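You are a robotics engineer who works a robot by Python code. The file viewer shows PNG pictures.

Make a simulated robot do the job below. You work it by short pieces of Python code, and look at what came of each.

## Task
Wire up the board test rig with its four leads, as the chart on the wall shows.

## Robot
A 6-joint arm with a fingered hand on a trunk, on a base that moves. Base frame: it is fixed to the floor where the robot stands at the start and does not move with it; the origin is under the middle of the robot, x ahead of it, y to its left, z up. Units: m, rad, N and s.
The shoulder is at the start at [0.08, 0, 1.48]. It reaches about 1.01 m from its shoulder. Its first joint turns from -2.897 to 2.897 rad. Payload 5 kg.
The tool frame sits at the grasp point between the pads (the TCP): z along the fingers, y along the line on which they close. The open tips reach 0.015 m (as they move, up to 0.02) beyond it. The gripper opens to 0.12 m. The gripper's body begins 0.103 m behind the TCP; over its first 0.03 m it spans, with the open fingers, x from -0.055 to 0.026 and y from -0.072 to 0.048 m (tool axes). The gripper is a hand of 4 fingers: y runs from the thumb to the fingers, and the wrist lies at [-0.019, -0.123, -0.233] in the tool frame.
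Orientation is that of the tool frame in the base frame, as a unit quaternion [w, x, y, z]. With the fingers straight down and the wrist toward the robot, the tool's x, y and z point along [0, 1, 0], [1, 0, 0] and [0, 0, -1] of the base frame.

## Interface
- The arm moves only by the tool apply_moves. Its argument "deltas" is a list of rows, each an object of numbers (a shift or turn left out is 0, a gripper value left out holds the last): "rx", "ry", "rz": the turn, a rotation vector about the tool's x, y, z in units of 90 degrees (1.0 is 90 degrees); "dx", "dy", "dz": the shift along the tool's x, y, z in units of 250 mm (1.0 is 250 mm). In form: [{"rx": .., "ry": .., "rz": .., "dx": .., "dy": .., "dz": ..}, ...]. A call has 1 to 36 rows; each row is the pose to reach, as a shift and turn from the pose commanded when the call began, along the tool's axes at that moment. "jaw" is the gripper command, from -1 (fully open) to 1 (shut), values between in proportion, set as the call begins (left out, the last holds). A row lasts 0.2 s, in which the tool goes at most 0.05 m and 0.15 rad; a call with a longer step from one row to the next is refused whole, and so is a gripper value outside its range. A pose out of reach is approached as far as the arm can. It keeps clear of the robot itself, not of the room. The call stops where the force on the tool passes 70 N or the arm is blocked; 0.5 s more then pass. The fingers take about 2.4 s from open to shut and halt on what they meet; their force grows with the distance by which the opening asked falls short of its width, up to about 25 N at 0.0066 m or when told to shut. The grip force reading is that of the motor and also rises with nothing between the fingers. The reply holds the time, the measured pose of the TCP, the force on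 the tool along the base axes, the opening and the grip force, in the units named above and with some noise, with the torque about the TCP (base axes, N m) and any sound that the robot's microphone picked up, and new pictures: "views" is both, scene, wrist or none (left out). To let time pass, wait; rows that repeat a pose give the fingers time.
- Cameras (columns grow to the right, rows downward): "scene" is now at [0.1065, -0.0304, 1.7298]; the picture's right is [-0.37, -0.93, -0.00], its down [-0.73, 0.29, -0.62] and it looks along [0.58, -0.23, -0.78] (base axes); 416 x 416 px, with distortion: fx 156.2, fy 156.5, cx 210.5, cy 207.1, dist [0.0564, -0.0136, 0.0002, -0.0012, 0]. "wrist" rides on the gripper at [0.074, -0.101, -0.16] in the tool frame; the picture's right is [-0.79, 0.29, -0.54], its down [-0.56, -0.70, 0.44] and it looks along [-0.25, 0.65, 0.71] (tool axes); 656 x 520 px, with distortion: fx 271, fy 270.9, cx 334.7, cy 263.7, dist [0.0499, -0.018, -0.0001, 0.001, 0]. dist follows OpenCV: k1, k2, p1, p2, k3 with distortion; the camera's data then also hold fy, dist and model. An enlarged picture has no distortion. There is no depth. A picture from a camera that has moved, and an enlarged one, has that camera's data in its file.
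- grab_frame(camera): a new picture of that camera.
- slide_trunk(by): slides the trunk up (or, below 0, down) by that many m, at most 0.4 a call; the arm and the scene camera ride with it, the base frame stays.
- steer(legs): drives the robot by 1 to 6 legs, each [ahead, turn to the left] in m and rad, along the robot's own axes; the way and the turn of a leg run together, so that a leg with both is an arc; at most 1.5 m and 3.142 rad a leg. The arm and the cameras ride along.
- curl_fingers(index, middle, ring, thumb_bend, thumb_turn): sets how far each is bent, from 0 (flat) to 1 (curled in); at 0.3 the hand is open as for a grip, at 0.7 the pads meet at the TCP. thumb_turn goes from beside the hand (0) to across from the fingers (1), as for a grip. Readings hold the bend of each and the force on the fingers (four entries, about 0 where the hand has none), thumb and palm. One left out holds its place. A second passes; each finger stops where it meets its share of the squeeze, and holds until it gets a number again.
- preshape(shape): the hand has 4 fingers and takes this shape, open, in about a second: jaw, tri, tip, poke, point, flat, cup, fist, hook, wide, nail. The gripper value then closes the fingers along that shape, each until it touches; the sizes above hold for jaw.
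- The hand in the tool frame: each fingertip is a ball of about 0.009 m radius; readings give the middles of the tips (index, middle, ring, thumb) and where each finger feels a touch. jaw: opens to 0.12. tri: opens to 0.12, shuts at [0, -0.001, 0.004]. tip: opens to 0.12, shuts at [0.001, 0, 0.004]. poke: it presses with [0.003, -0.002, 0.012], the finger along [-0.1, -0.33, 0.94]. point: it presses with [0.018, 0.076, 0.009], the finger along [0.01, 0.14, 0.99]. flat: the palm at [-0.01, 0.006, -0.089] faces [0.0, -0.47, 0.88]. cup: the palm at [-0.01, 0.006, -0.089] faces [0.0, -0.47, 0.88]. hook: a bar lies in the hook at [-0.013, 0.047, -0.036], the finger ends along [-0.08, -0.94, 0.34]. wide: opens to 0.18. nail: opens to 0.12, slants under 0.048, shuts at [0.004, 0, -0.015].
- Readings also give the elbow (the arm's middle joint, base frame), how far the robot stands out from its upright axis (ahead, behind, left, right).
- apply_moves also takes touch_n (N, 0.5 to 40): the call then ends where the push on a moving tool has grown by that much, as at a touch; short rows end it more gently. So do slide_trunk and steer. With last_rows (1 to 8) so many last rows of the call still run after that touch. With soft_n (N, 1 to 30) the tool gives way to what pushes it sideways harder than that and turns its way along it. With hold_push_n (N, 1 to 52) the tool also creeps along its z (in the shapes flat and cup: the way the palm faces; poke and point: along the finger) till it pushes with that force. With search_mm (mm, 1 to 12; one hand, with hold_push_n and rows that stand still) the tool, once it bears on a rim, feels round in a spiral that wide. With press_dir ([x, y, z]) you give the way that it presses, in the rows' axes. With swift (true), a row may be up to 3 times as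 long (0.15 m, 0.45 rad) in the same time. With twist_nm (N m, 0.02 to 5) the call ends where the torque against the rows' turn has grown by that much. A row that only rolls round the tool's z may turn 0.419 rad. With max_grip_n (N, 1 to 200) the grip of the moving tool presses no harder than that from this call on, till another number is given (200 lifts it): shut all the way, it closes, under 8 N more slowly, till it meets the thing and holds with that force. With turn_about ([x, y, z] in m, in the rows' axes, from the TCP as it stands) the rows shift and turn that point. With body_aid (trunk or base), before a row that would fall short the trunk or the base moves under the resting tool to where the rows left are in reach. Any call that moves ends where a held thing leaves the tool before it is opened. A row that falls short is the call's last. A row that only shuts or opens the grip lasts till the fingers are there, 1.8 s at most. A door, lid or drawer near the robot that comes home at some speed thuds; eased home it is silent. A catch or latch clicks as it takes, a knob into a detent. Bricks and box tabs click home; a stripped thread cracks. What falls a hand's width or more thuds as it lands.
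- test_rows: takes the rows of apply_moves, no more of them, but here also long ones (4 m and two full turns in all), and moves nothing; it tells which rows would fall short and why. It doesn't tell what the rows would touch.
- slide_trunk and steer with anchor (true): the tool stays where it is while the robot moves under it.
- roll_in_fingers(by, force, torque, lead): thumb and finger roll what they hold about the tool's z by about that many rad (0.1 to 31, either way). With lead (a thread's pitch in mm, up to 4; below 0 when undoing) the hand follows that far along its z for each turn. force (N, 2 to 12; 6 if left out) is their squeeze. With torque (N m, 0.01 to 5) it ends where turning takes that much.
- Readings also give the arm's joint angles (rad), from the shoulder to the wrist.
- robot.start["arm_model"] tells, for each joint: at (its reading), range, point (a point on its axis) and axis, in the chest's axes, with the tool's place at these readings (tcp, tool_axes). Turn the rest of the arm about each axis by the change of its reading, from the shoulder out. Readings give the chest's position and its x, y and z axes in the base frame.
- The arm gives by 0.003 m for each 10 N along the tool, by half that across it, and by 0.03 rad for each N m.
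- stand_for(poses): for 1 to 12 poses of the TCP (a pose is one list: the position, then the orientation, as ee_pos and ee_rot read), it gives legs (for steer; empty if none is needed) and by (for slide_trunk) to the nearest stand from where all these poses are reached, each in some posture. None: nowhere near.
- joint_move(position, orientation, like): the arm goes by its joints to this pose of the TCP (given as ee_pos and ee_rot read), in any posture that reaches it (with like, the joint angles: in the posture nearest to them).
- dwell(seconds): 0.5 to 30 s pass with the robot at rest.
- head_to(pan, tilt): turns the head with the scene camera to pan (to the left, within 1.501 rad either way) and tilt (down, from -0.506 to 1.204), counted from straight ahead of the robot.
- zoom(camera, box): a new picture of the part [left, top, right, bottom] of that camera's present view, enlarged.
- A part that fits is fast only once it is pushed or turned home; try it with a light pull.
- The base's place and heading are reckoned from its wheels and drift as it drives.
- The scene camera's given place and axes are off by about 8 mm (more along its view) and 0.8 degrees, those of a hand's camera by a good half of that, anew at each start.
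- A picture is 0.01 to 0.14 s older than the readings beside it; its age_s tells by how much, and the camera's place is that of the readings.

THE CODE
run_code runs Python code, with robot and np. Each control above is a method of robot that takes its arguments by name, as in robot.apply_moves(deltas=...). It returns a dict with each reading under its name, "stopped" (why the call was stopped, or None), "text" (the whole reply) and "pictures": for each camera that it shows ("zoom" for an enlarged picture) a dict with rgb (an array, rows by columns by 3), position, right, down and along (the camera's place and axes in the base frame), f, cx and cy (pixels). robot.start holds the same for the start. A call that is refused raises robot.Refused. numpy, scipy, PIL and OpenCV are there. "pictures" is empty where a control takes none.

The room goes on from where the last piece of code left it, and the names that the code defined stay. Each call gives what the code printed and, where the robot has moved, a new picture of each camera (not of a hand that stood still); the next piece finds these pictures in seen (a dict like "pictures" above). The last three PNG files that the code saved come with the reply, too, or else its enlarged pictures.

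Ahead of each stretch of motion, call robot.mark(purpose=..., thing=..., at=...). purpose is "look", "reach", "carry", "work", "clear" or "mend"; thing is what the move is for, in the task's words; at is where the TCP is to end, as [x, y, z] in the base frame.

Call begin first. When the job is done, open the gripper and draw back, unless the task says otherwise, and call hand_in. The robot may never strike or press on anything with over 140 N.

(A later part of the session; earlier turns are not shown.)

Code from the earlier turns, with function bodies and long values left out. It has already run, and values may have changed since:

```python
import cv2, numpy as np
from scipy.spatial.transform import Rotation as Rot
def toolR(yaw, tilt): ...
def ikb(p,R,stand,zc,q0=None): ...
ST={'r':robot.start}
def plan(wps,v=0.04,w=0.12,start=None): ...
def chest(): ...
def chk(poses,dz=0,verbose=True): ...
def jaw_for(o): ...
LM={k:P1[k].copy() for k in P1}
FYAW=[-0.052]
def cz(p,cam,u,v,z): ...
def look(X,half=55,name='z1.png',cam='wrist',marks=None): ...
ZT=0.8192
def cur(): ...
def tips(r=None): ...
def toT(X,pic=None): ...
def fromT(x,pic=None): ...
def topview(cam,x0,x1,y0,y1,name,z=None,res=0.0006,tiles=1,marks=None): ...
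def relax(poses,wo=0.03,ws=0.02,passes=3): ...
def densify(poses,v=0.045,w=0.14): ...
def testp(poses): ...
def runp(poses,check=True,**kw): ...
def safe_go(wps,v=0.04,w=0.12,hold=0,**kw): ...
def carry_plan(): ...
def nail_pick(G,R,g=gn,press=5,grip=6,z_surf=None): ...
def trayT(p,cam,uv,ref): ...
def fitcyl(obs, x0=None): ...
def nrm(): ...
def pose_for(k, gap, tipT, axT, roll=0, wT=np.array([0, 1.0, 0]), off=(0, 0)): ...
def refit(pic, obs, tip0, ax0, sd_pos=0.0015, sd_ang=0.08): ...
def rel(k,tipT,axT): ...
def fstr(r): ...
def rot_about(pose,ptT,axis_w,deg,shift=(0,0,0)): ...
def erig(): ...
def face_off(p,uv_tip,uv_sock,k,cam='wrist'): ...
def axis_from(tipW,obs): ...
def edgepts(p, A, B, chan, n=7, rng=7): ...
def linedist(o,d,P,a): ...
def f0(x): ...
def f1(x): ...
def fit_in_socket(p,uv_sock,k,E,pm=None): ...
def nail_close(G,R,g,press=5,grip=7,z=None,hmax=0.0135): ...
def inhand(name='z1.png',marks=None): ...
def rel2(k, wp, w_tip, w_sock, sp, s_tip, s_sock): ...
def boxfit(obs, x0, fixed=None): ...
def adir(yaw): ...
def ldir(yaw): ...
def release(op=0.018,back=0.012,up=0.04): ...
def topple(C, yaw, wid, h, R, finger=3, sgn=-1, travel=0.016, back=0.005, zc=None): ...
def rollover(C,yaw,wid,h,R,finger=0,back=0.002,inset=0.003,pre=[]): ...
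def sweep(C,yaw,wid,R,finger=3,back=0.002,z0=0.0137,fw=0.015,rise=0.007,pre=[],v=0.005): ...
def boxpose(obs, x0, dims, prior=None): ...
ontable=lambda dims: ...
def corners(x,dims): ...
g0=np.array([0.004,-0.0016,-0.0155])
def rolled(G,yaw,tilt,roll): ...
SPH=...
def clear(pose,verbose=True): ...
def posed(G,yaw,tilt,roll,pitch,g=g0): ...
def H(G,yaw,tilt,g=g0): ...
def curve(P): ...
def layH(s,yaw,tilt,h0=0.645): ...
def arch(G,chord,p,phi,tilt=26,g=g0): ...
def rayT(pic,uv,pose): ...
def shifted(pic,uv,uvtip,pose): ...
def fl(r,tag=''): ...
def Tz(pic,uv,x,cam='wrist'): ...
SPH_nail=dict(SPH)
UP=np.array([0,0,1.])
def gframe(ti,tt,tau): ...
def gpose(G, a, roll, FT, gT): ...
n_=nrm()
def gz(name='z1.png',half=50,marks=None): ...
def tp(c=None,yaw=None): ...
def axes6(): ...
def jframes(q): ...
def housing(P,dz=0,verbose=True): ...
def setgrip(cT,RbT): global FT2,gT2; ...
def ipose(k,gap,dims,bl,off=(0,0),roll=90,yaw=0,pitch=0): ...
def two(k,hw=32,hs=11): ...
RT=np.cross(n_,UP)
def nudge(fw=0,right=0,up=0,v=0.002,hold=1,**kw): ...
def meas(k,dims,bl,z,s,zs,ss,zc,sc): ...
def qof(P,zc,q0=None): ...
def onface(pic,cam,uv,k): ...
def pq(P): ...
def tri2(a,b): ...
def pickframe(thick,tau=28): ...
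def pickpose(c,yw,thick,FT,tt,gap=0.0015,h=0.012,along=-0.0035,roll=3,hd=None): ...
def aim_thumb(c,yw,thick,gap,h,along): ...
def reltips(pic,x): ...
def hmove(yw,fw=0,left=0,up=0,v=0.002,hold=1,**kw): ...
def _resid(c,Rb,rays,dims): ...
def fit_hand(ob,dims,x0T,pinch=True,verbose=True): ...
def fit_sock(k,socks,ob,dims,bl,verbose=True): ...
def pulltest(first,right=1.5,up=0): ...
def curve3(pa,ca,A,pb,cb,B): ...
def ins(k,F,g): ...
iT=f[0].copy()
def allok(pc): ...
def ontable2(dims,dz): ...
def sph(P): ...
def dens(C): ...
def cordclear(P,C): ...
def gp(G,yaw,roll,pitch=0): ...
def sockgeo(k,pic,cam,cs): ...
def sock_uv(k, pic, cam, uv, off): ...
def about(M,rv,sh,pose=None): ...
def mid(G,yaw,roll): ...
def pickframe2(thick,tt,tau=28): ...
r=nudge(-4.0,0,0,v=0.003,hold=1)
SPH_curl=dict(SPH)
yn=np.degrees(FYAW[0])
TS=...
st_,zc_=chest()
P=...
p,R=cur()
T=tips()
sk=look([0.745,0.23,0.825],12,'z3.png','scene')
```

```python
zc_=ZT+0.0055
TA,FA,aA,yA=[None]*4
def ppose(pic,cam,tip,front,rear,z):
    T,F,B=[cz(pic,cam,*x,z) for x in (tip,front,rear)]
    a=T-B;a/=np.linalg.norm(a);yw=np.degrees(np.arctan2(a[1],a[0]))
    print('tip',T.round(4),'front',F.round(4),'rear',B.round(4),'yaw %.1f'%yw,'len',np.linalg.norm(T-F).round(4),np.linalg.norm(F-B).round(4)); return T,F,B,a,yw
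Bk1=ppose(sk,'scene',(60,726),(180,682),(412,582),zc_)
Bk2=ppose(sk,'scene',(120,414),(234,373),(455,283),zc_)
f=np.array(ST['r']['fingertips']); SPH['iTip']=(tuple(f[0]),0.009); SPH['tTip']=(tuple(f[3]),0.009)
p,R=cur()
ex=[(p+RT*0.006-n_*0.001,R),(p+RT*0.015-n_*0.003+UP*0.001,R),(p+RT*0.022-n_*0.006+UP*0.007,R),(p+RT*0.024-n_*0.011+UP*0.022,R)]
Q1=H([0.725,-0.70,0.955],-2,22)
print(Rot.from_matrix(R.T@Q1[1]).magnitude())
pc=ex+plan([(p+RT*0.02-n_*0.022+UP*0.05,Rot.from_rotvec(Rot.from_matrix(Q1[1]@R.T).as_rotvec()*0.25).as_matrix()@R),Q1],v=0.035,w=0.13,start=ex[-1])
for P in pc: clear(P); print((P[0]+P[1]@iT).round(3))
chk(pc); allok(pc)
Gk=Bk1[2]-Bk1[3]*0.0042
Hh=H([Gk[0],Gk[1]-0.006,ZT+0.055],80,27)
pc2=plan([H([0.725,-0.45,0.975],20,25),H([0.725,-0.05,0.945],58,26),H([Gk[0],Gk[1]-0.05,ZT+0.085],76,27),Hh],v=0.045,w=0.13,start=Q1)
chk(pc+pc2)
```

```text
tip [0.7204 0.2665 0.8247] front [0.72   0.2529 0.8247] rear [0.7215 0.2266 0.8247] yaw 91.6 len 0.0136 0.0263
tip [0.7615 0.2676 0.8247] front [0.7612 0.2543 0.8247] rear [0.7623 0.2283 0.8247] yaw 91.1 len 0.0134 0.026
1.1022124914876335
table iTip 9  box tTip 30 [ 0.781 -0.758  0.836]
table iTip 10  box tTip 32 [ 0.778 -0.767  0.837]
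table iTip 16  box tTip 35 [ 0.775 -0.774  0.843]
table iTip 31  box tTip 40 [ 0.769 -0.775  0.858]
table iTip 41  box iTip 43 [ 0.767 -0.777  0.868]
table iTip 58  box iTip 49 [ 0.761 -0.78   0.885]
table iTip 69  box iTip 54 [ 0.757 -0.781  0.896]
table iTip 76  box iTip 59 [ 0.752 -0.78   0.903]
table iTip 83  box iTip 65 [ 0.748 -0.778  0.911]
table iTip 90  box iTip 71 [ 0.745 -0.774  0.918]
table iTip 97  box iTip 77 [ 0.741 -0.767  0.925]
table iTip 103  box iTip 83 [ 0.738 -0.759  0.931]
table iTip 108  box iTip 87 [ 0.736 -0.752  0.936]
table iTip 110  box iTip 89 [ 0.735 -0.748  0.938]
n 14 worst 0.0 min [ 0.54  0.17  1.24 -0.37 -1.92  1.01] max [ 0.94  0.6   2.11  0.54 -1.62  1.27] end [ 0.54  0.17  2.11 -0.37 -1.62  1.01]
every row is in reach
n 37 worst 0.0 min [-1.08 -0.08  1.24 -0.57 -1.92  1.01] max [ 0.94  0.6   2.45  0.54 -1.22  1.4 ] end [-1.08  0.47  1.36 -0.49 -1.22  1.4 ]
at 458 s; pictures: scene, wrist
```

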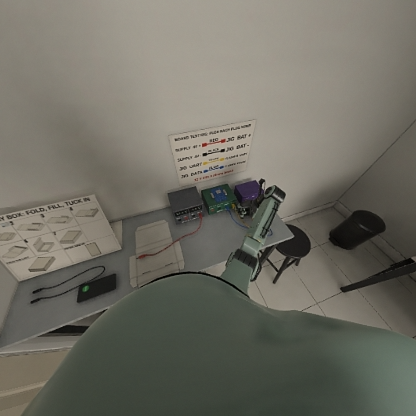

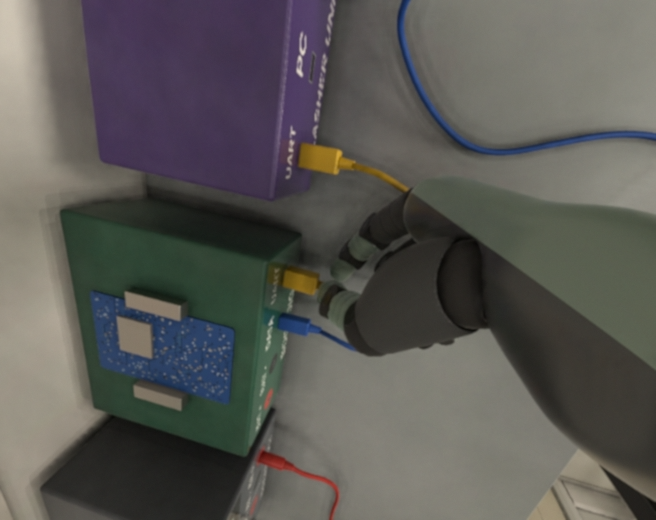

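```python
r=runp(pc); print(r['contact_force'])
robot.mark(purpose='reach',thing='black lead, nearer plug',at=[float(v) for v in H([Gk[0],Gk[1],ZT+0.0095],80,27)[0]])
fl(robot.preshape(shape='nail'),'nail'); SPH.update(SPH_nail)
pc2=plan([H([0.725,-0.45,0.975],20,25),H([0.725,-0.05,0.945],58,26),H([Gk[0],Gk[1]-0.05,ZT+0.085],76,27),Hh],v=0.045,w=0.13)
if allok(pc2):
    r=runp(pc2,jaw=jaw_for(0.018),max_grip_n=200); fl(r,'hover')
    zk=look([0.735,0.235,0.825],75,'z1.png','wrist')
```

```text
[0.1, -0.1, -0.1]
nail nail [0.3, 0.93, 0.95, 0.31, 0.97] 0.116 [[0.2, 69.3, 3.0], [-12.3, -4.1, -56.1], [-33.0, -8.3, -65.5], [1.5, -68.1, 3.9]] [0.0, 0.0, 0.0, 0.1, 0.0, 0.0] 0.1
every row is in reach
hover nail [0.73, 0.93, 0.95, 0.48, 1.0] 0.0181 [[3.7, 17.6, -14.9], [-13.0, -3.8, -55.1], [-33.0, -8.4, -64.8], [3.1, -19.1, -16.1]] [0.1, 0.0, 0.0, 0.0, 0.0, 0.0] 0.0
at 468 s; pictures: scene, wrist, z1.png
```

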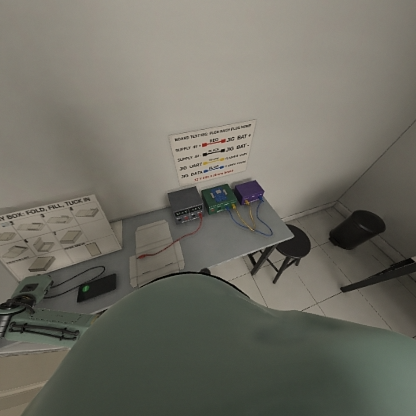

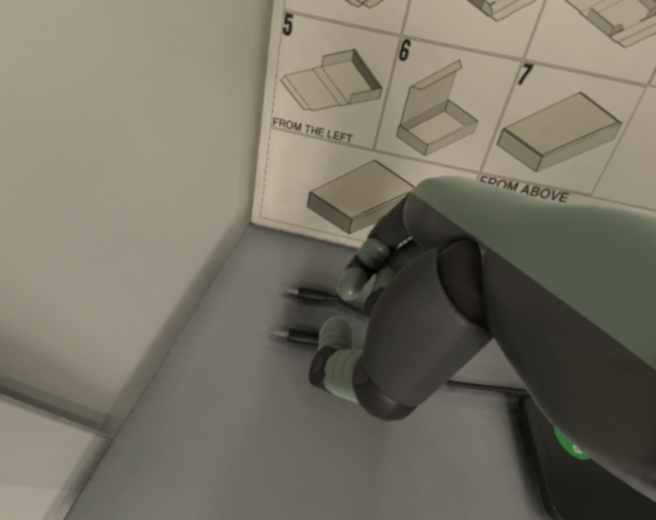

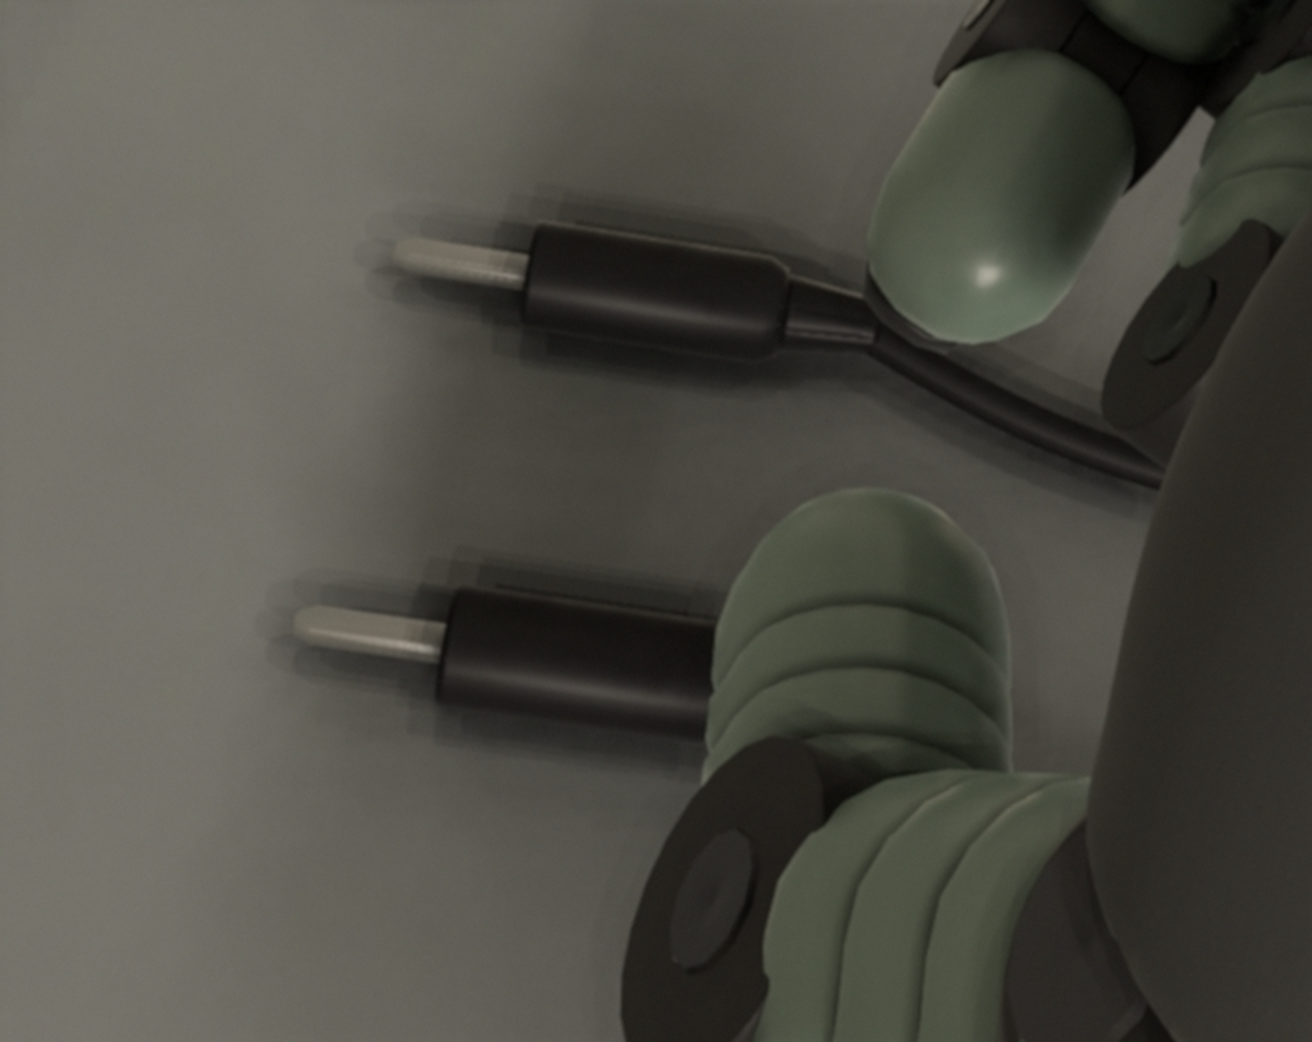

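```python
z0=ZT+0.0055+0.001
A2=ppose(zk,'wrist',(393,256),(528,273),(788,309),z0)
T1=cz(zk,'wrist',293,624,z0); F1=cz(zk,'wrist',446,644,z0); M1=cz(zk,'wrist',708,679,z0)
a1=(M1-T1); a1/=-np.linalg.norm(a1); print(T1,F1,np.linalg.norm(T1-F1),np.degrees(np.arctan2(a1[1],a1[0])))
print('relief end',cz(zk,'wrist',872,325,z0),'cord',cz(zk,'wrist',1000,408,ZT+0.004),cz(zk,'wrist',1160,476,ZT+0.003))
B1=F1-a1*0.0265; Gk=B1-a1*0.0042; print(B1,Gk)
AP=np.array([A2[1],A2[2]]); AR=np.array([A2[2],cz(zk,'wrist',872,325,z0)]); AC=np.array([AR[1],cz(zk,'wrist',1000,408,ZT+0.004),cz(zk,'wrist',1160,476,ZT+0.003),[0.752,0.17,ZT+0.003]])
f=np.array(ST['r']['fingertips'])
for yw in (91,81,71):
    P=H([Gk[0],Gk[1],ZT+0.0105],yw,27)
    out=[]
    for c,rr in (((0.005,0.0176,-0.015),0.009),((0.005,0.0355,-0.019),0.0105),((0.005,0.027,-0.017),0.0095),((-0.013,0.03,-0.04),0.012),((-0.037,0.024,-0.045),0.012)):
        X=P[0]+P[1]@np.array(c); out.append([round((np.linalg.norm(dens(C)-X,axis=1).min()-rr-r2)*1e3,1) for C,r2 in ((AP,0.0055),(AR,0.0032),(AC,0.002))])
    print(yw,out,(P[0]+P[1]@np.array([0.005,0.0355,-0.019])).round(4))
```

```text
tip [0.759  0.266  0.8257] front [0.7599 0.2524 0.8257] rear [0.7611 0.226  0.8257] yaw 93.0 len 0.0136 0.0265
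[0.7186 0.2648 0.8257] [0.7192 0.2512 0.8257] 0.013688009718619663 92.59939859550103
relief end [0.761  0.2174 0.8257] cord [0.7556 0.2033 0.8232] [0.7516 0.1865 0.8222]
[0.7204 0.2247 0.8257] [0.7206 0.2205 0.8257]
91 [[np.float64(7.6), np.float64(9.5), np.float64(10.9)], [np.float64(-6.0), np.float64(-5.4), np.float64(-3.7)], [np.float64(-0.9), np.float64(0.5), np.float64(2.2)], [np.float64(19.6), np.float64(14.9), np.float64(7.1)], [np.float64(40.4), np.float64(34.6), np.float64(1.9)]] [0.7577 0.2205 0.8333]
81 [[np.float64(8.5), np.float64(9.5), np.float64(9.9)], [np.float64(-1.3), np.float64(-4.6), np.float64(-3.9)], [np.float64(1.7), np.float64(0.8), np.float64(1.2)], [np.float64(25.3), np.float64(20.5), np.float64(7.9)], [np.float64(46.8), np.float64(41.2), np.float64(6.8)]] [0.7571 0.214  0.8333]
71 [[np.float64(10.3), np.float64(10.1), np.float64(9.4)], [np.float64(4.6), np.float64(-0.3), np.float64(-3.1)], [np.float64(5.7), np.float64(3.0), np.float64(1.1)], [np.float64(31.0), np.float64(26.2), np.float64(9.7)], [np.float64(52.7), np.float64(47.5), np.float64(14.4)]] [0.7555 0.2078 0.8333]
at 468 s; pictures: none, as the robot has not moved
```

```python
ywK=84
Gk2=Gk+np.array([-0.001,0,0])
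Ph=H([Gk2[0],Gk2[1],ZT+0.022],ywK,27)
r=safe_go([Ph],v=0.012,w=0.06,hold=1,jaw=jaw_for(0.0145)); fl(r,'near')
T=tips(); print((T[[0,3]]-[Gk[0],Gk[1],ZT]).round(4))
zk=look([0.73,0.232,0.828],60,'z1.png','wrist',marks=None)
```

```text
near nail [0.73, 0.93, 0.95, 0.48, 1.0] 0.0136 [[4.1, 17.3, -15.3], [-11.4, -3.1, -55.6], [-32.7, -8.2, -66.1], [3.5, -17.7, -16.8]] [0.1, 0.0, 0.1, 0.0, 0.0, 0.1] 0.1
[[ 0.0188 -0.0016  0.0233]
 [-0.0162  0.0009  0.0244]]
at 469 s; pictures: scene, wrist, z1.png
```

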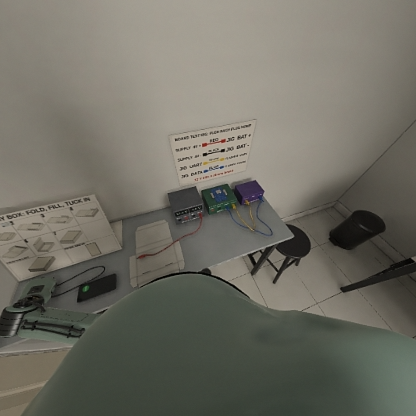

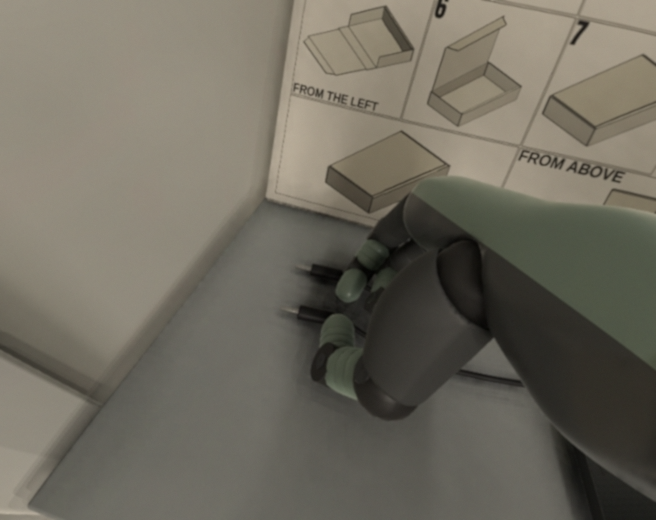

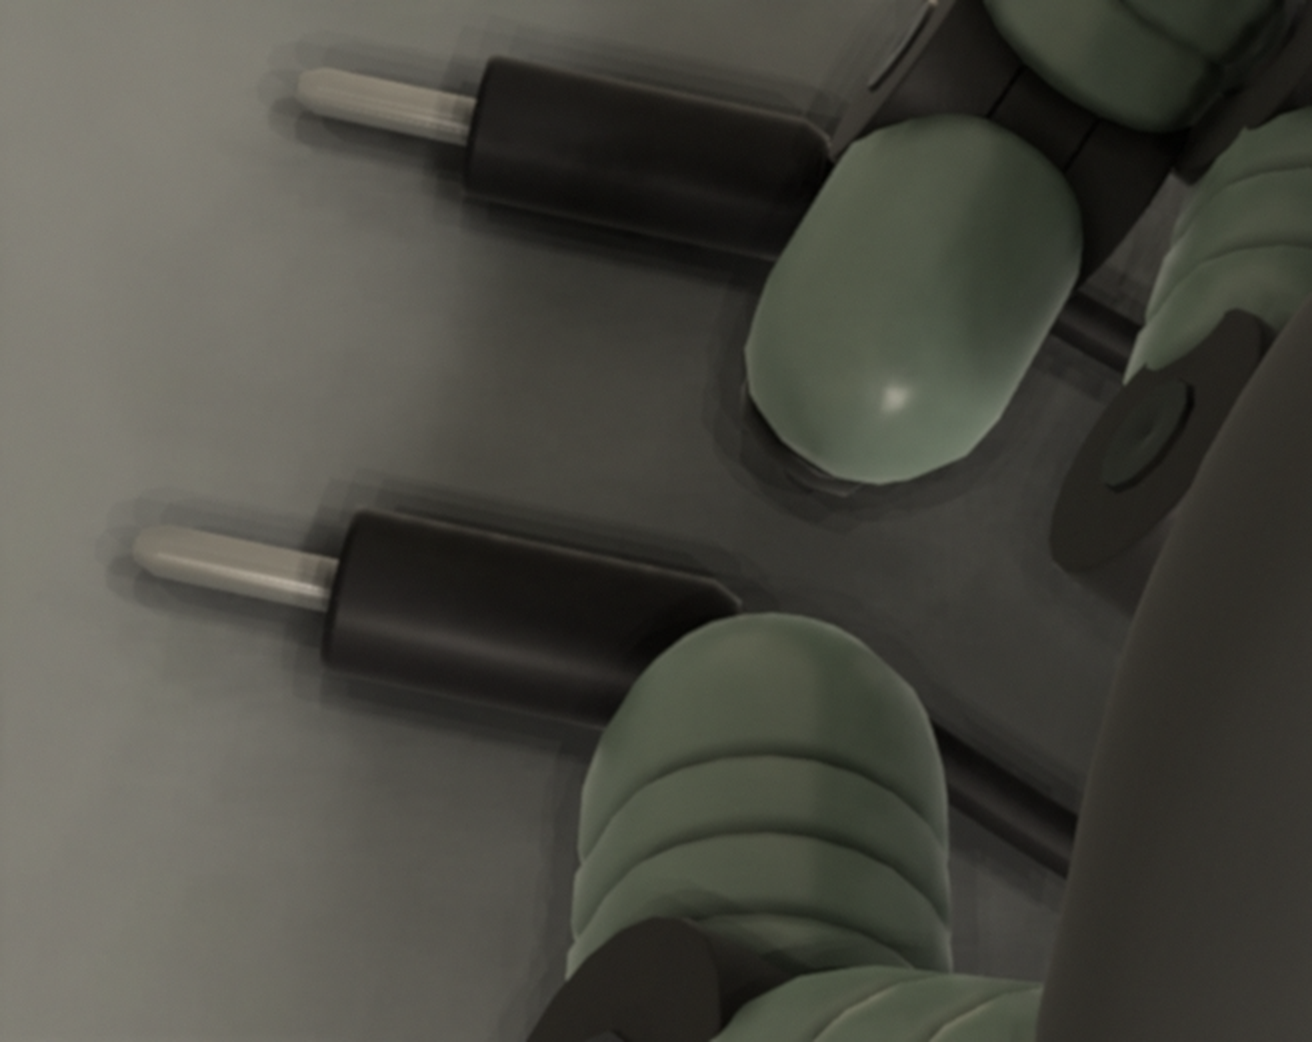

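```python
for z0 in (ZT+0.0055,ZT+0.0065,ZT+0.0075):
    T1=cz(zk,'wrist',133,548,z0); F1=cz(zk,'wrist',334,587,z0); M1=cz(zk,'wrist',612,643,z0); a1=(T1-M1)/np.linalg.norm(T1-M1)
    print(T1.round(4),F1.round(4),np.degrees(np.arctan2(a1[1],a1[0])).round(1),np.linalg.norm(T1-F1).round(4),cz(zk,'wrist',737,668,z0).round(4))
z0=ZT+0.0065
T1=cz(zk,'wrist',133,548,z0); F1=cz(zk,'wrist',334,587,z0); M1=cz(zk,'wrist',612,643,z0); a1=(T1-M1)/np.linalg.norm(T1-M1)
Gk=F1-a1*(0.0265+0.0042); print(Gk)
f=np.array(ST['r']['fingertips']); gm=(f[0]+f[3])/2; print(gm,fromT(gm,zk),cur()[0]+cur()[1]@gm)
```

```text
[0.7208 0.2653 0.8247] [0.7215 0.2517 0.8247] 92.6 0.0136 [0.7226 0.2246 0.8247]
[0.7203 0.2651 0.8257] [0.7209 0.2516 0.8257] 92.6 0.0135 [0.722  0.2246 0.8257]
[0.7197 0.2648 0.8267] [0.7203 0.2515 0.8267] 92.6 0.0134 [0.7215 0.2246 0.8267]
[0.7223 0.2209 0.8257]
[ 0.0038 -0.0002 -0.016 ] [0.7219 0.2202 0.8431] [0.7219 0.2202 0.8431]
at 469 s; pictures: none, as the robot has not moved
```

```python
R=cur()[1]
r=nail_close(Gk+np.array([-0.0012,-0.0003,0]),toolR(ywK,27),gm,press=4,grip=7,hmax=0.0145)
zk=inhand('z1.png')
```

```text
STOPPED stopped in row 7: the force on the tool changed by as much as was asked; the commanded pose now lies on the row's line, as far along as the tool got
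touch [0.4, -0.9, 1.0] [0.0, -0.03, -0.03] [0.1, 0.0, 0.1, 0.0, 0.5, 0.1] [0.8305 0.8315] ['touch: [-, -, -, [-0.0016, -0.014, -0.0066]]']
press [-0.1, 0.6, 4.6] [0.0, 0.1, 0.0, 0.0, 3.7, 0.0] [0.8307 0.8317]
opening : 0.0042
grip_force : 7.9
finger forces : [5.3, 0.0, 0.0, 0.1, 8.9, 0.1]
fingertips : [[0.0067, 0.0097, -0.0156], [-0.0104, -0.0046, -0.0681], [-0.0329, -0.007, -0.0755], [0.0034, -0.0133, -0.0172]]
contact_force : [-0.5, -0.7, 4.7]
[0.832  0.8319] ['mean force: [-0.49, -0.38, 3.2]', 'touch: [[0.007, 0.0028, -0.0093], -, -, [0.0031, -0.0101, -0.0085]]']
at 473 s; pictures: scene, wrist, z1.png
```

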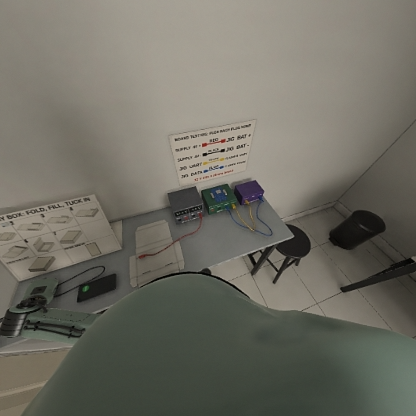

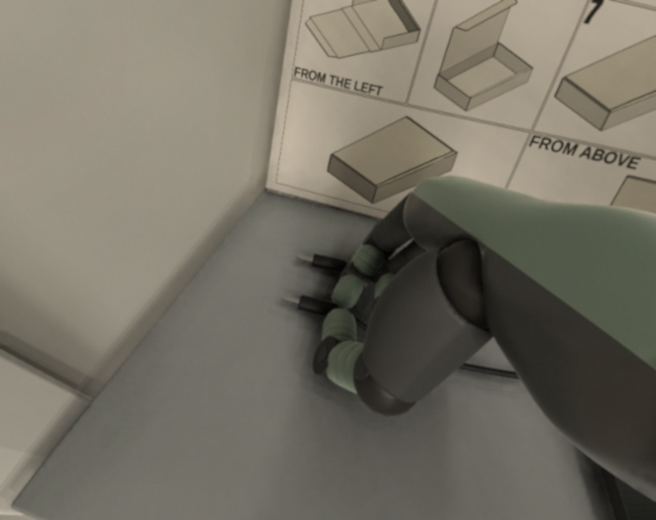

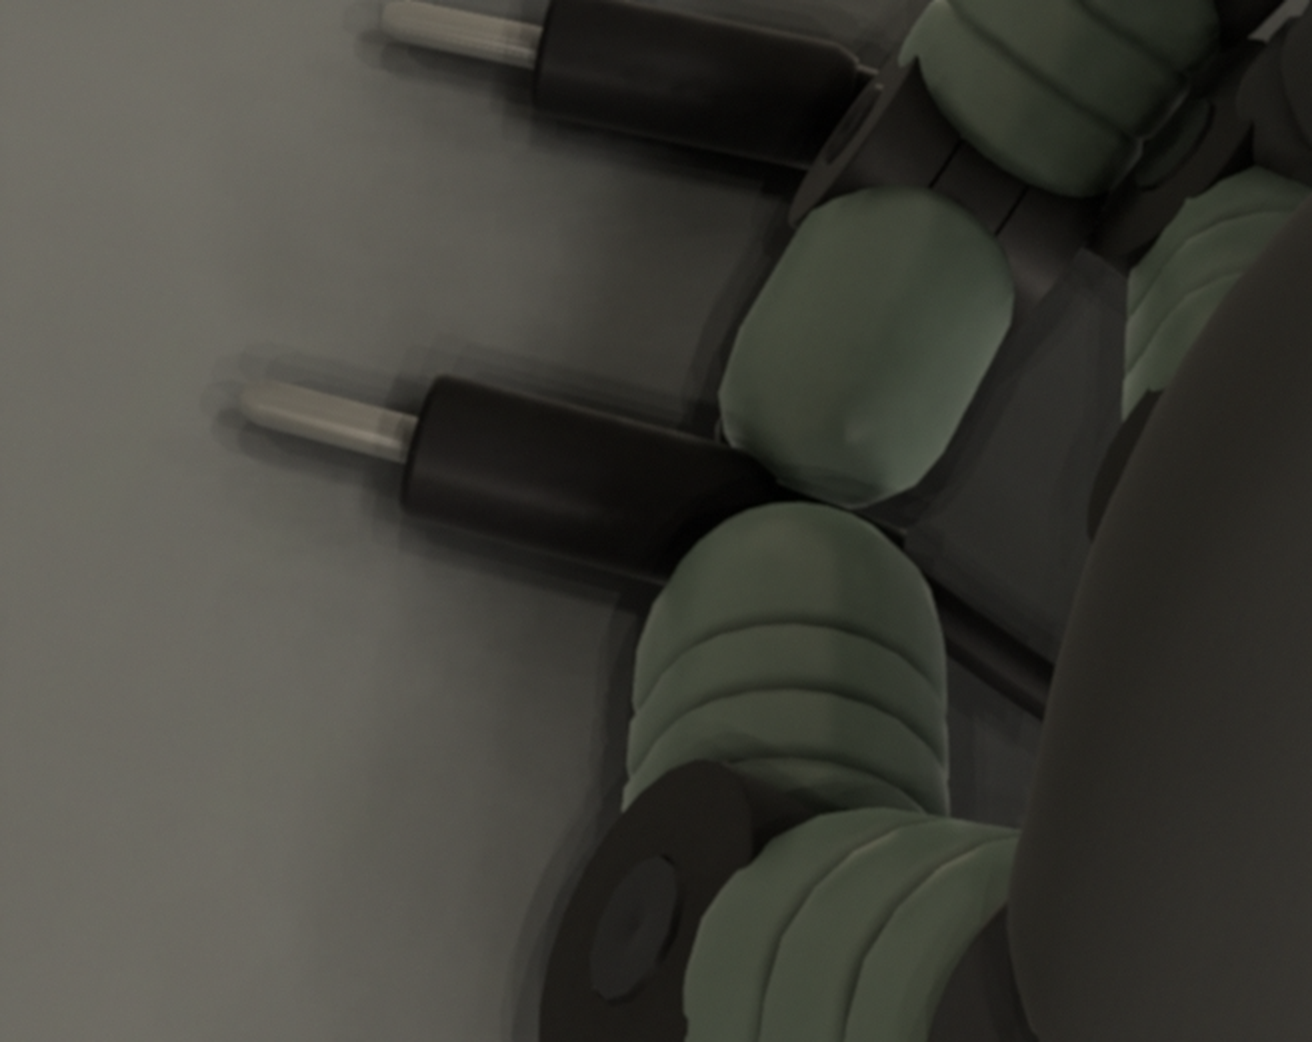

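```python
z0=ZT+0.0065
tipT=toT(cz(zk,'wrist',240,398,z0),zk); frT=toT(cz(zk,'wrist',410,440,z0),zk); mdT=toT(cz(zk,'wrist',660,505,z0),zk)
axT=(tipT-mdT)/np.linalg.norm(tipT-mdT); print(tipT,frT,axT,np.linalg.norm(tipT-frT), 'rear',frT-axT*0.0265)
Ps=pose_for('B-',0.014,tipT,axT,roll=0); print(Ps[0])
robot.mark(purpose='carry',thing='black lead plug to JIG BAT-',at=[float(v) for v in Ps[0]])
p,R=cur()
r=runp([(p+UP*h,R) for h in (0.004,0.011,0.02,0.028,0.032)]); fl(r,'lift'); print(r['contact_force'],r.get('touch'))
zk=inhand('z1.png',marks=[tipT,frT,mdT])
```

```text
[ 0.0407 -0.0048  0.0091] [ 0.0293 -0.0036  0.0031] [ 0.8855 -0.086   0.4566] 0.012966073098502213 rear [ 0.0058 -0.0013 -0.009 ]
[ 0.7716 -0.6561  0.8463]
lift nail [0.75, 0.98, 0.99, 0.48, 1.0] 0.0023 [[4.9, 9.6, -14.0], [-10.9, -4.2, -63.6], [-33.0, -6.8, -73.1], [3.4, -13.3, -17.2]] [2.1, 0.1, 0.0, 0.1, 2.0, 0.0] 3.5
[1.3, 0.8, -0.2] [[0.0067, 0.0028, -0.0087], None, None, [0.0055, -0.0073, -0.0069]]
at 475 s; pictures: scene, wrist, z1.png
```

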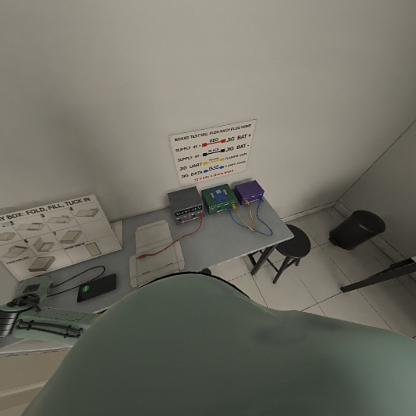

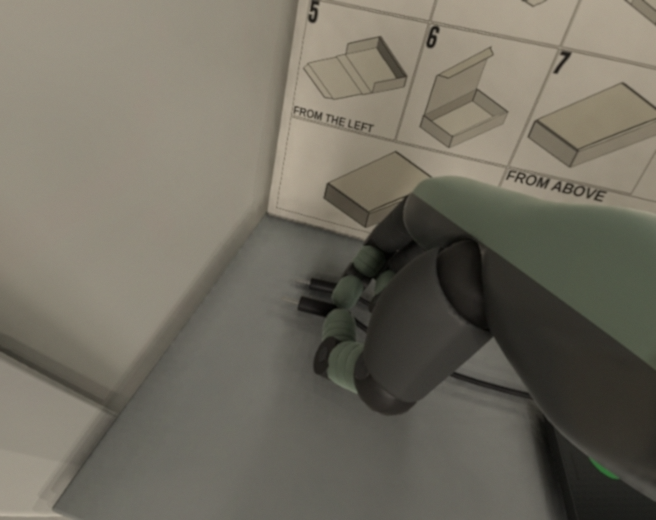

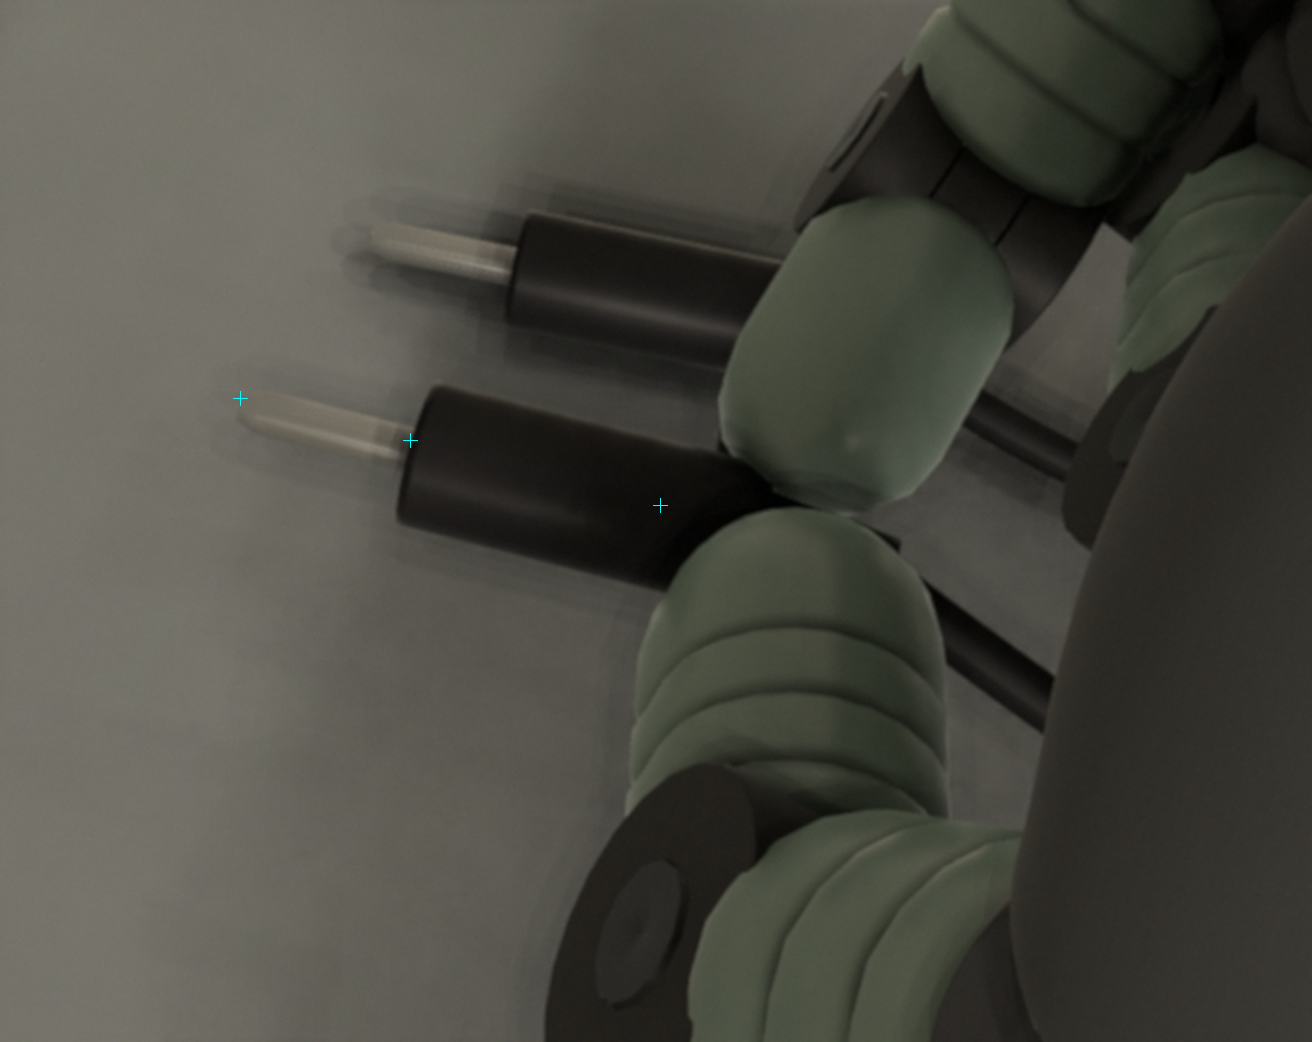

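```python
Ps=pose_for('B-',0.014,tipT,axT,roll=-12); Pf=pose_for('B-',-0.0135,tipT,axT,roll=-12)
for k,(c,rr) in SPH.items():
    e=Pf[0]+Pf[1]@np.array(c)-LM['B-']; print('%6s back %4.0f right %4.0f up %4.0f r %.0f'%(k,-e@n_*1e3,e@RT*1e3,e[2]*1e3,rr*1e3))
Gs=Ps[0]+Ps[1]@g0; print(Gs)
W=[H([0.727,0.19,ZT+0.09],80,27),H([0.745,0.05,ZT+0.17],66,27),H([0.775,-0.12,ZT+0.185],46,27),H([0.808,-0.30,ZT+0.185],26,27),H([0.812,-0.48,ZT+0.185],12,27)]
pc=plan(W,v=0.03,w=0.1); chk(pc); allok(pc); print(len(pc))
W2=[H([0.80,-0.62,ZT+0.18],2,27),H([0.775,-0.655,ZT+0.11],-3,27),Ps]
chk(pc+plan(W2,v=0.025,w=0.1,start=W[-1]))
for P in pc[-14::2]: clear(P); print((P[0]+P[1]@g0).round(3),(P[0]+P[1]@tipT).round(3))
```

```text
iTip back   30 right   11 up    7 r 9
  iDIP back   35 right   28 up   16 r 12
  iPIP back   43 right   40 up   37 r 12
  iMCP back   58 right   19 up   76 r 15
  tTip back   31 right  -14 up    3 r 9
   tIP back   33 right  -38 up    0 r 12
  tMCP back   46 right  -63 up   23 r 15
  mPIP back   59 right   24 up   25 r 12
  rPIP back   83 right   18 up   16 r 12
  mDIP back   58 right   -3 up   22 r 11
  rDIP back   82 right   -7 up   18 r 11
  rMCP back  111 right   18 up   54 r 15
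 tBase back   68 right  -68 up   66 r 22
   cam back   26 right -132 up  141 r 25
  cuff back  110 right -101 up  111 r 42
 wrist back  140 right -168 up  156 r 55
[ 0.7684 -0.653   0.8617]
n 27 worst 0.0 min [-1.06  0.17  1.38 -0.6  -1.81  1.18] max [ 0.03  0.45  2.25 -0.44 -1.19  1.33] end [ 0.03  0.19  2.22 -0.51 -1.76  1.18]
every row is in reach
27
n 41 worst 0.0 min [-1.06  0.04  1.38 -0.77 -1.81  1.13] max [ 0.4   0.45  2.25 -0.43 -1.19  1.53] end [ 0.28  0.04  1.84 -0.77 -1.27  1.53]
table iTip 176  box rMCP 226 [ 0.776 -0.123  1.004] [ 0.804 -0.09   0.999]
table iTip 176  box rMCP 184 [ 0.788 -0.181  1.004] [ 0.82  -0.151  0.999]
table iTip 176  box iPIP 133 [ 0.801 -0.239  1.004] [ 0.836 -0.213  0.999]
table iTip 176  box iDIP 90 [ 0.808 -0.298  1.004] [ 0.846 -0.275  0.999]
table iTip 176  box iDIP 63 [ 0.81  -0.357  1.004] [ 0.85  -0.338  0.999]
table iTip 176  box iTip 59 [ 0.811 -0.416  1.004] [ 0.852 -0.4    0.999]
table iTip 176  box iTip 58 [ 0.812 -0.47   1.004] [ 0.854 -0.457  0.999]
at 475 s; pictures: scene, wrist
```

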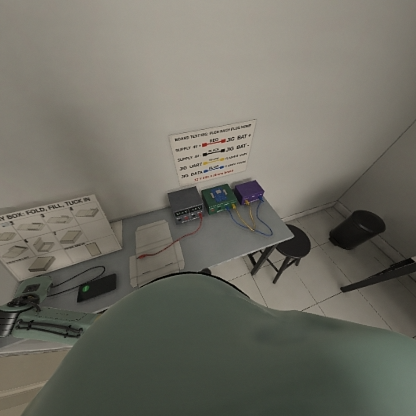

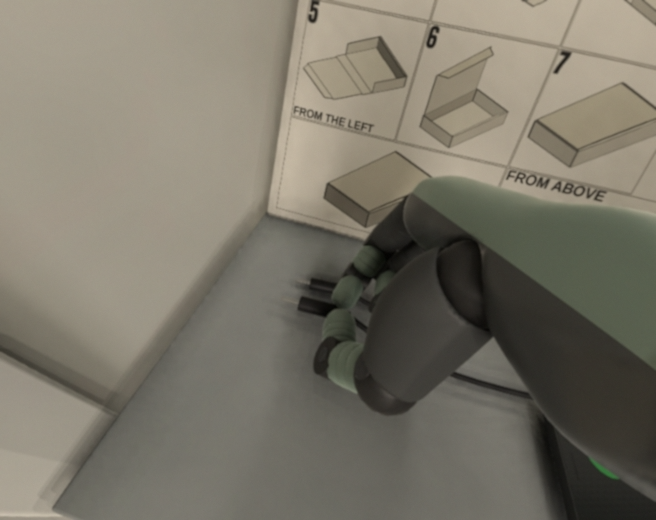

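```python
W=[H([0.727,0.19,ZT+0.09],79,27),H([0.745,0.05,ZT+0.17],60,27),H([0.78,-0.12,ZT+0.19],34,27),H([0.825,-0.30,ZT+0.195],8,27),H([0.832,-0.48,ZT+0.195],-4,27)]
pc=plan(W,v=0.03,w=0.1); chk(pc)
if allok(pc):
    r=runp(pc); fl(r,'carry'); print(r['contact_force'],r.get('touch'),r.get('sound'))
    zk=inhand('z1.png',marks=[tipT,frT,mdT])
    f=topview('scene',0.55,0.92,-0.72,0.20,'z2.png',res=0.0008,tiles=2)
```

```text
n 27 worst 0.0 min [-1.06  0.29  1.38 -0.82 -1.96  1.33] max [-0.06  0.45  2.1  -0.45 -1.19  1.5 ] end [-0.06  0.31  2.08 -0.73 -1.88  1.41]
every row is in reach
carry nail [0.75, 0.97, 0.99, 0.49, 1.0] 0.0021 [[4.9, 9.6, -14.0], [-10.9, -4.2, -63.6], [-32.7, -6.6, -71.9], [4.0, -13.1, -18.0]] [3.0, 0.1, 0.0, 0.0, 2.8, 0.0] 2.9
[-0.3, 0.1, -0.1] [[0.0068, 0.0031, -0.0094], None, None, [0.0065, -0.0058, -0.0078]] None
at 481 s; pictures: scene, wrist, z1.png, z2.png
```

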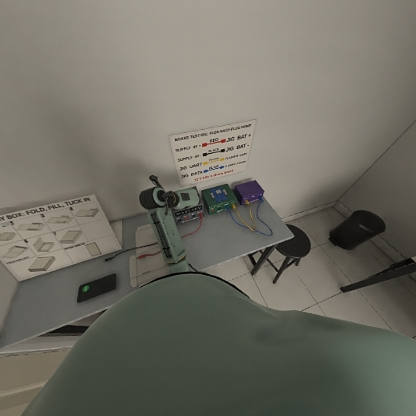

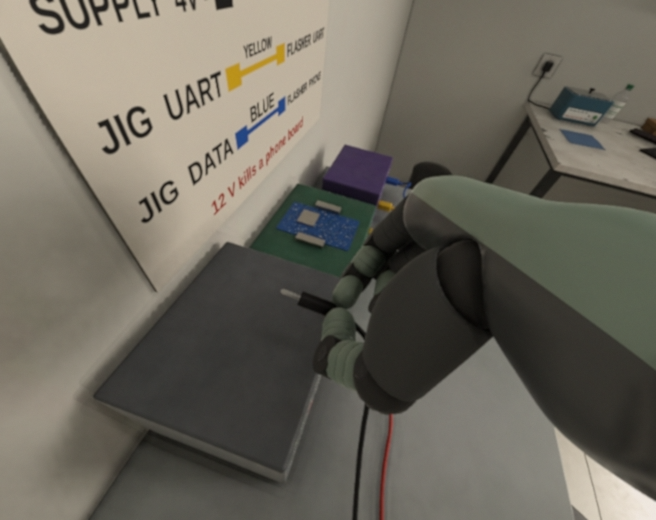

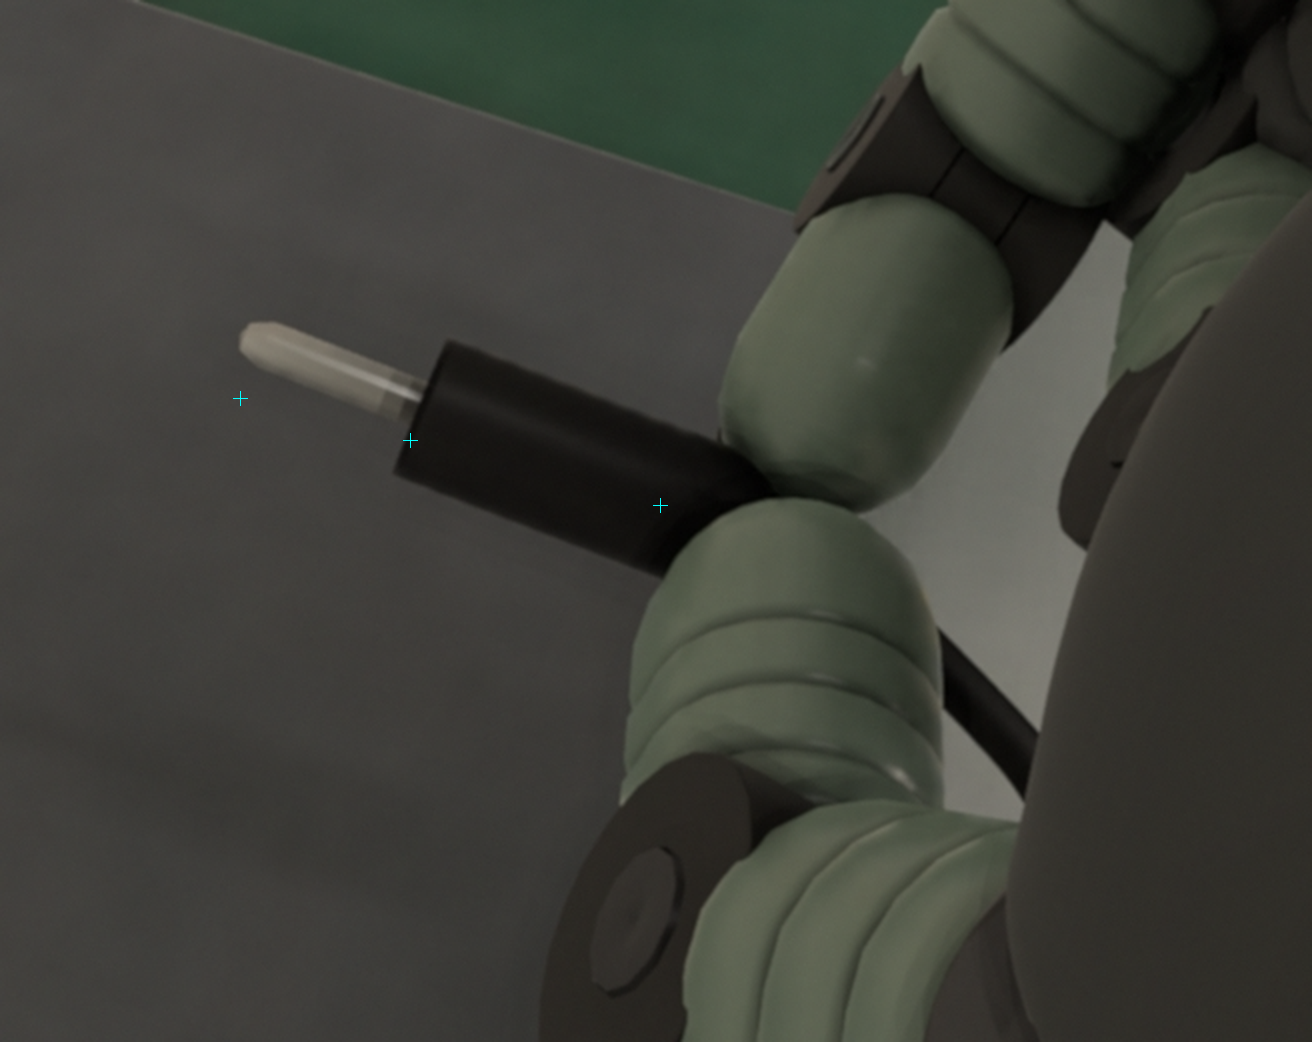

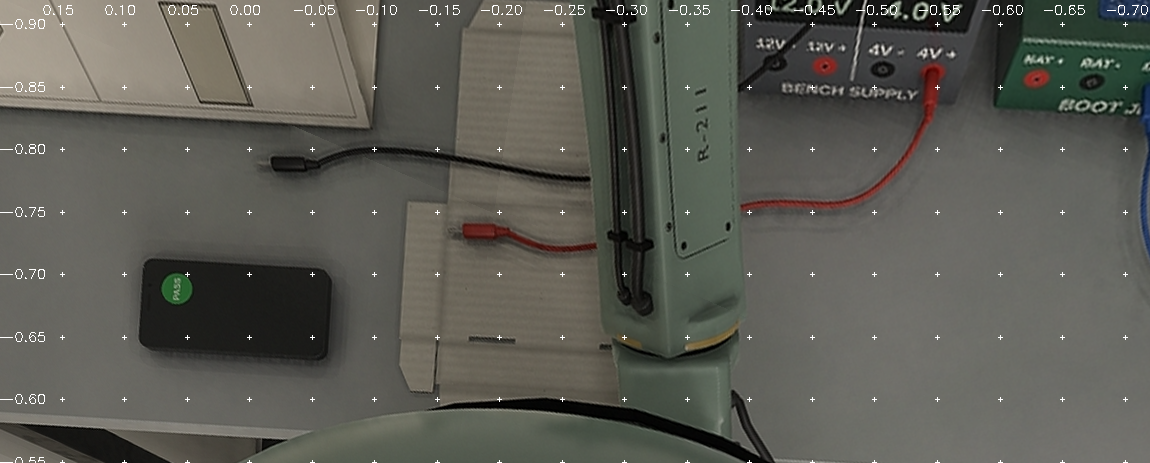

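```python
sk=look([0.77,-0.12,0.822],16,'z1.png','scene')
s2_=look([0.79,-0.035,0.824],7,'z2.png','scene')
```

```text
at 481 s; pictures: z1.png, z2.png
```

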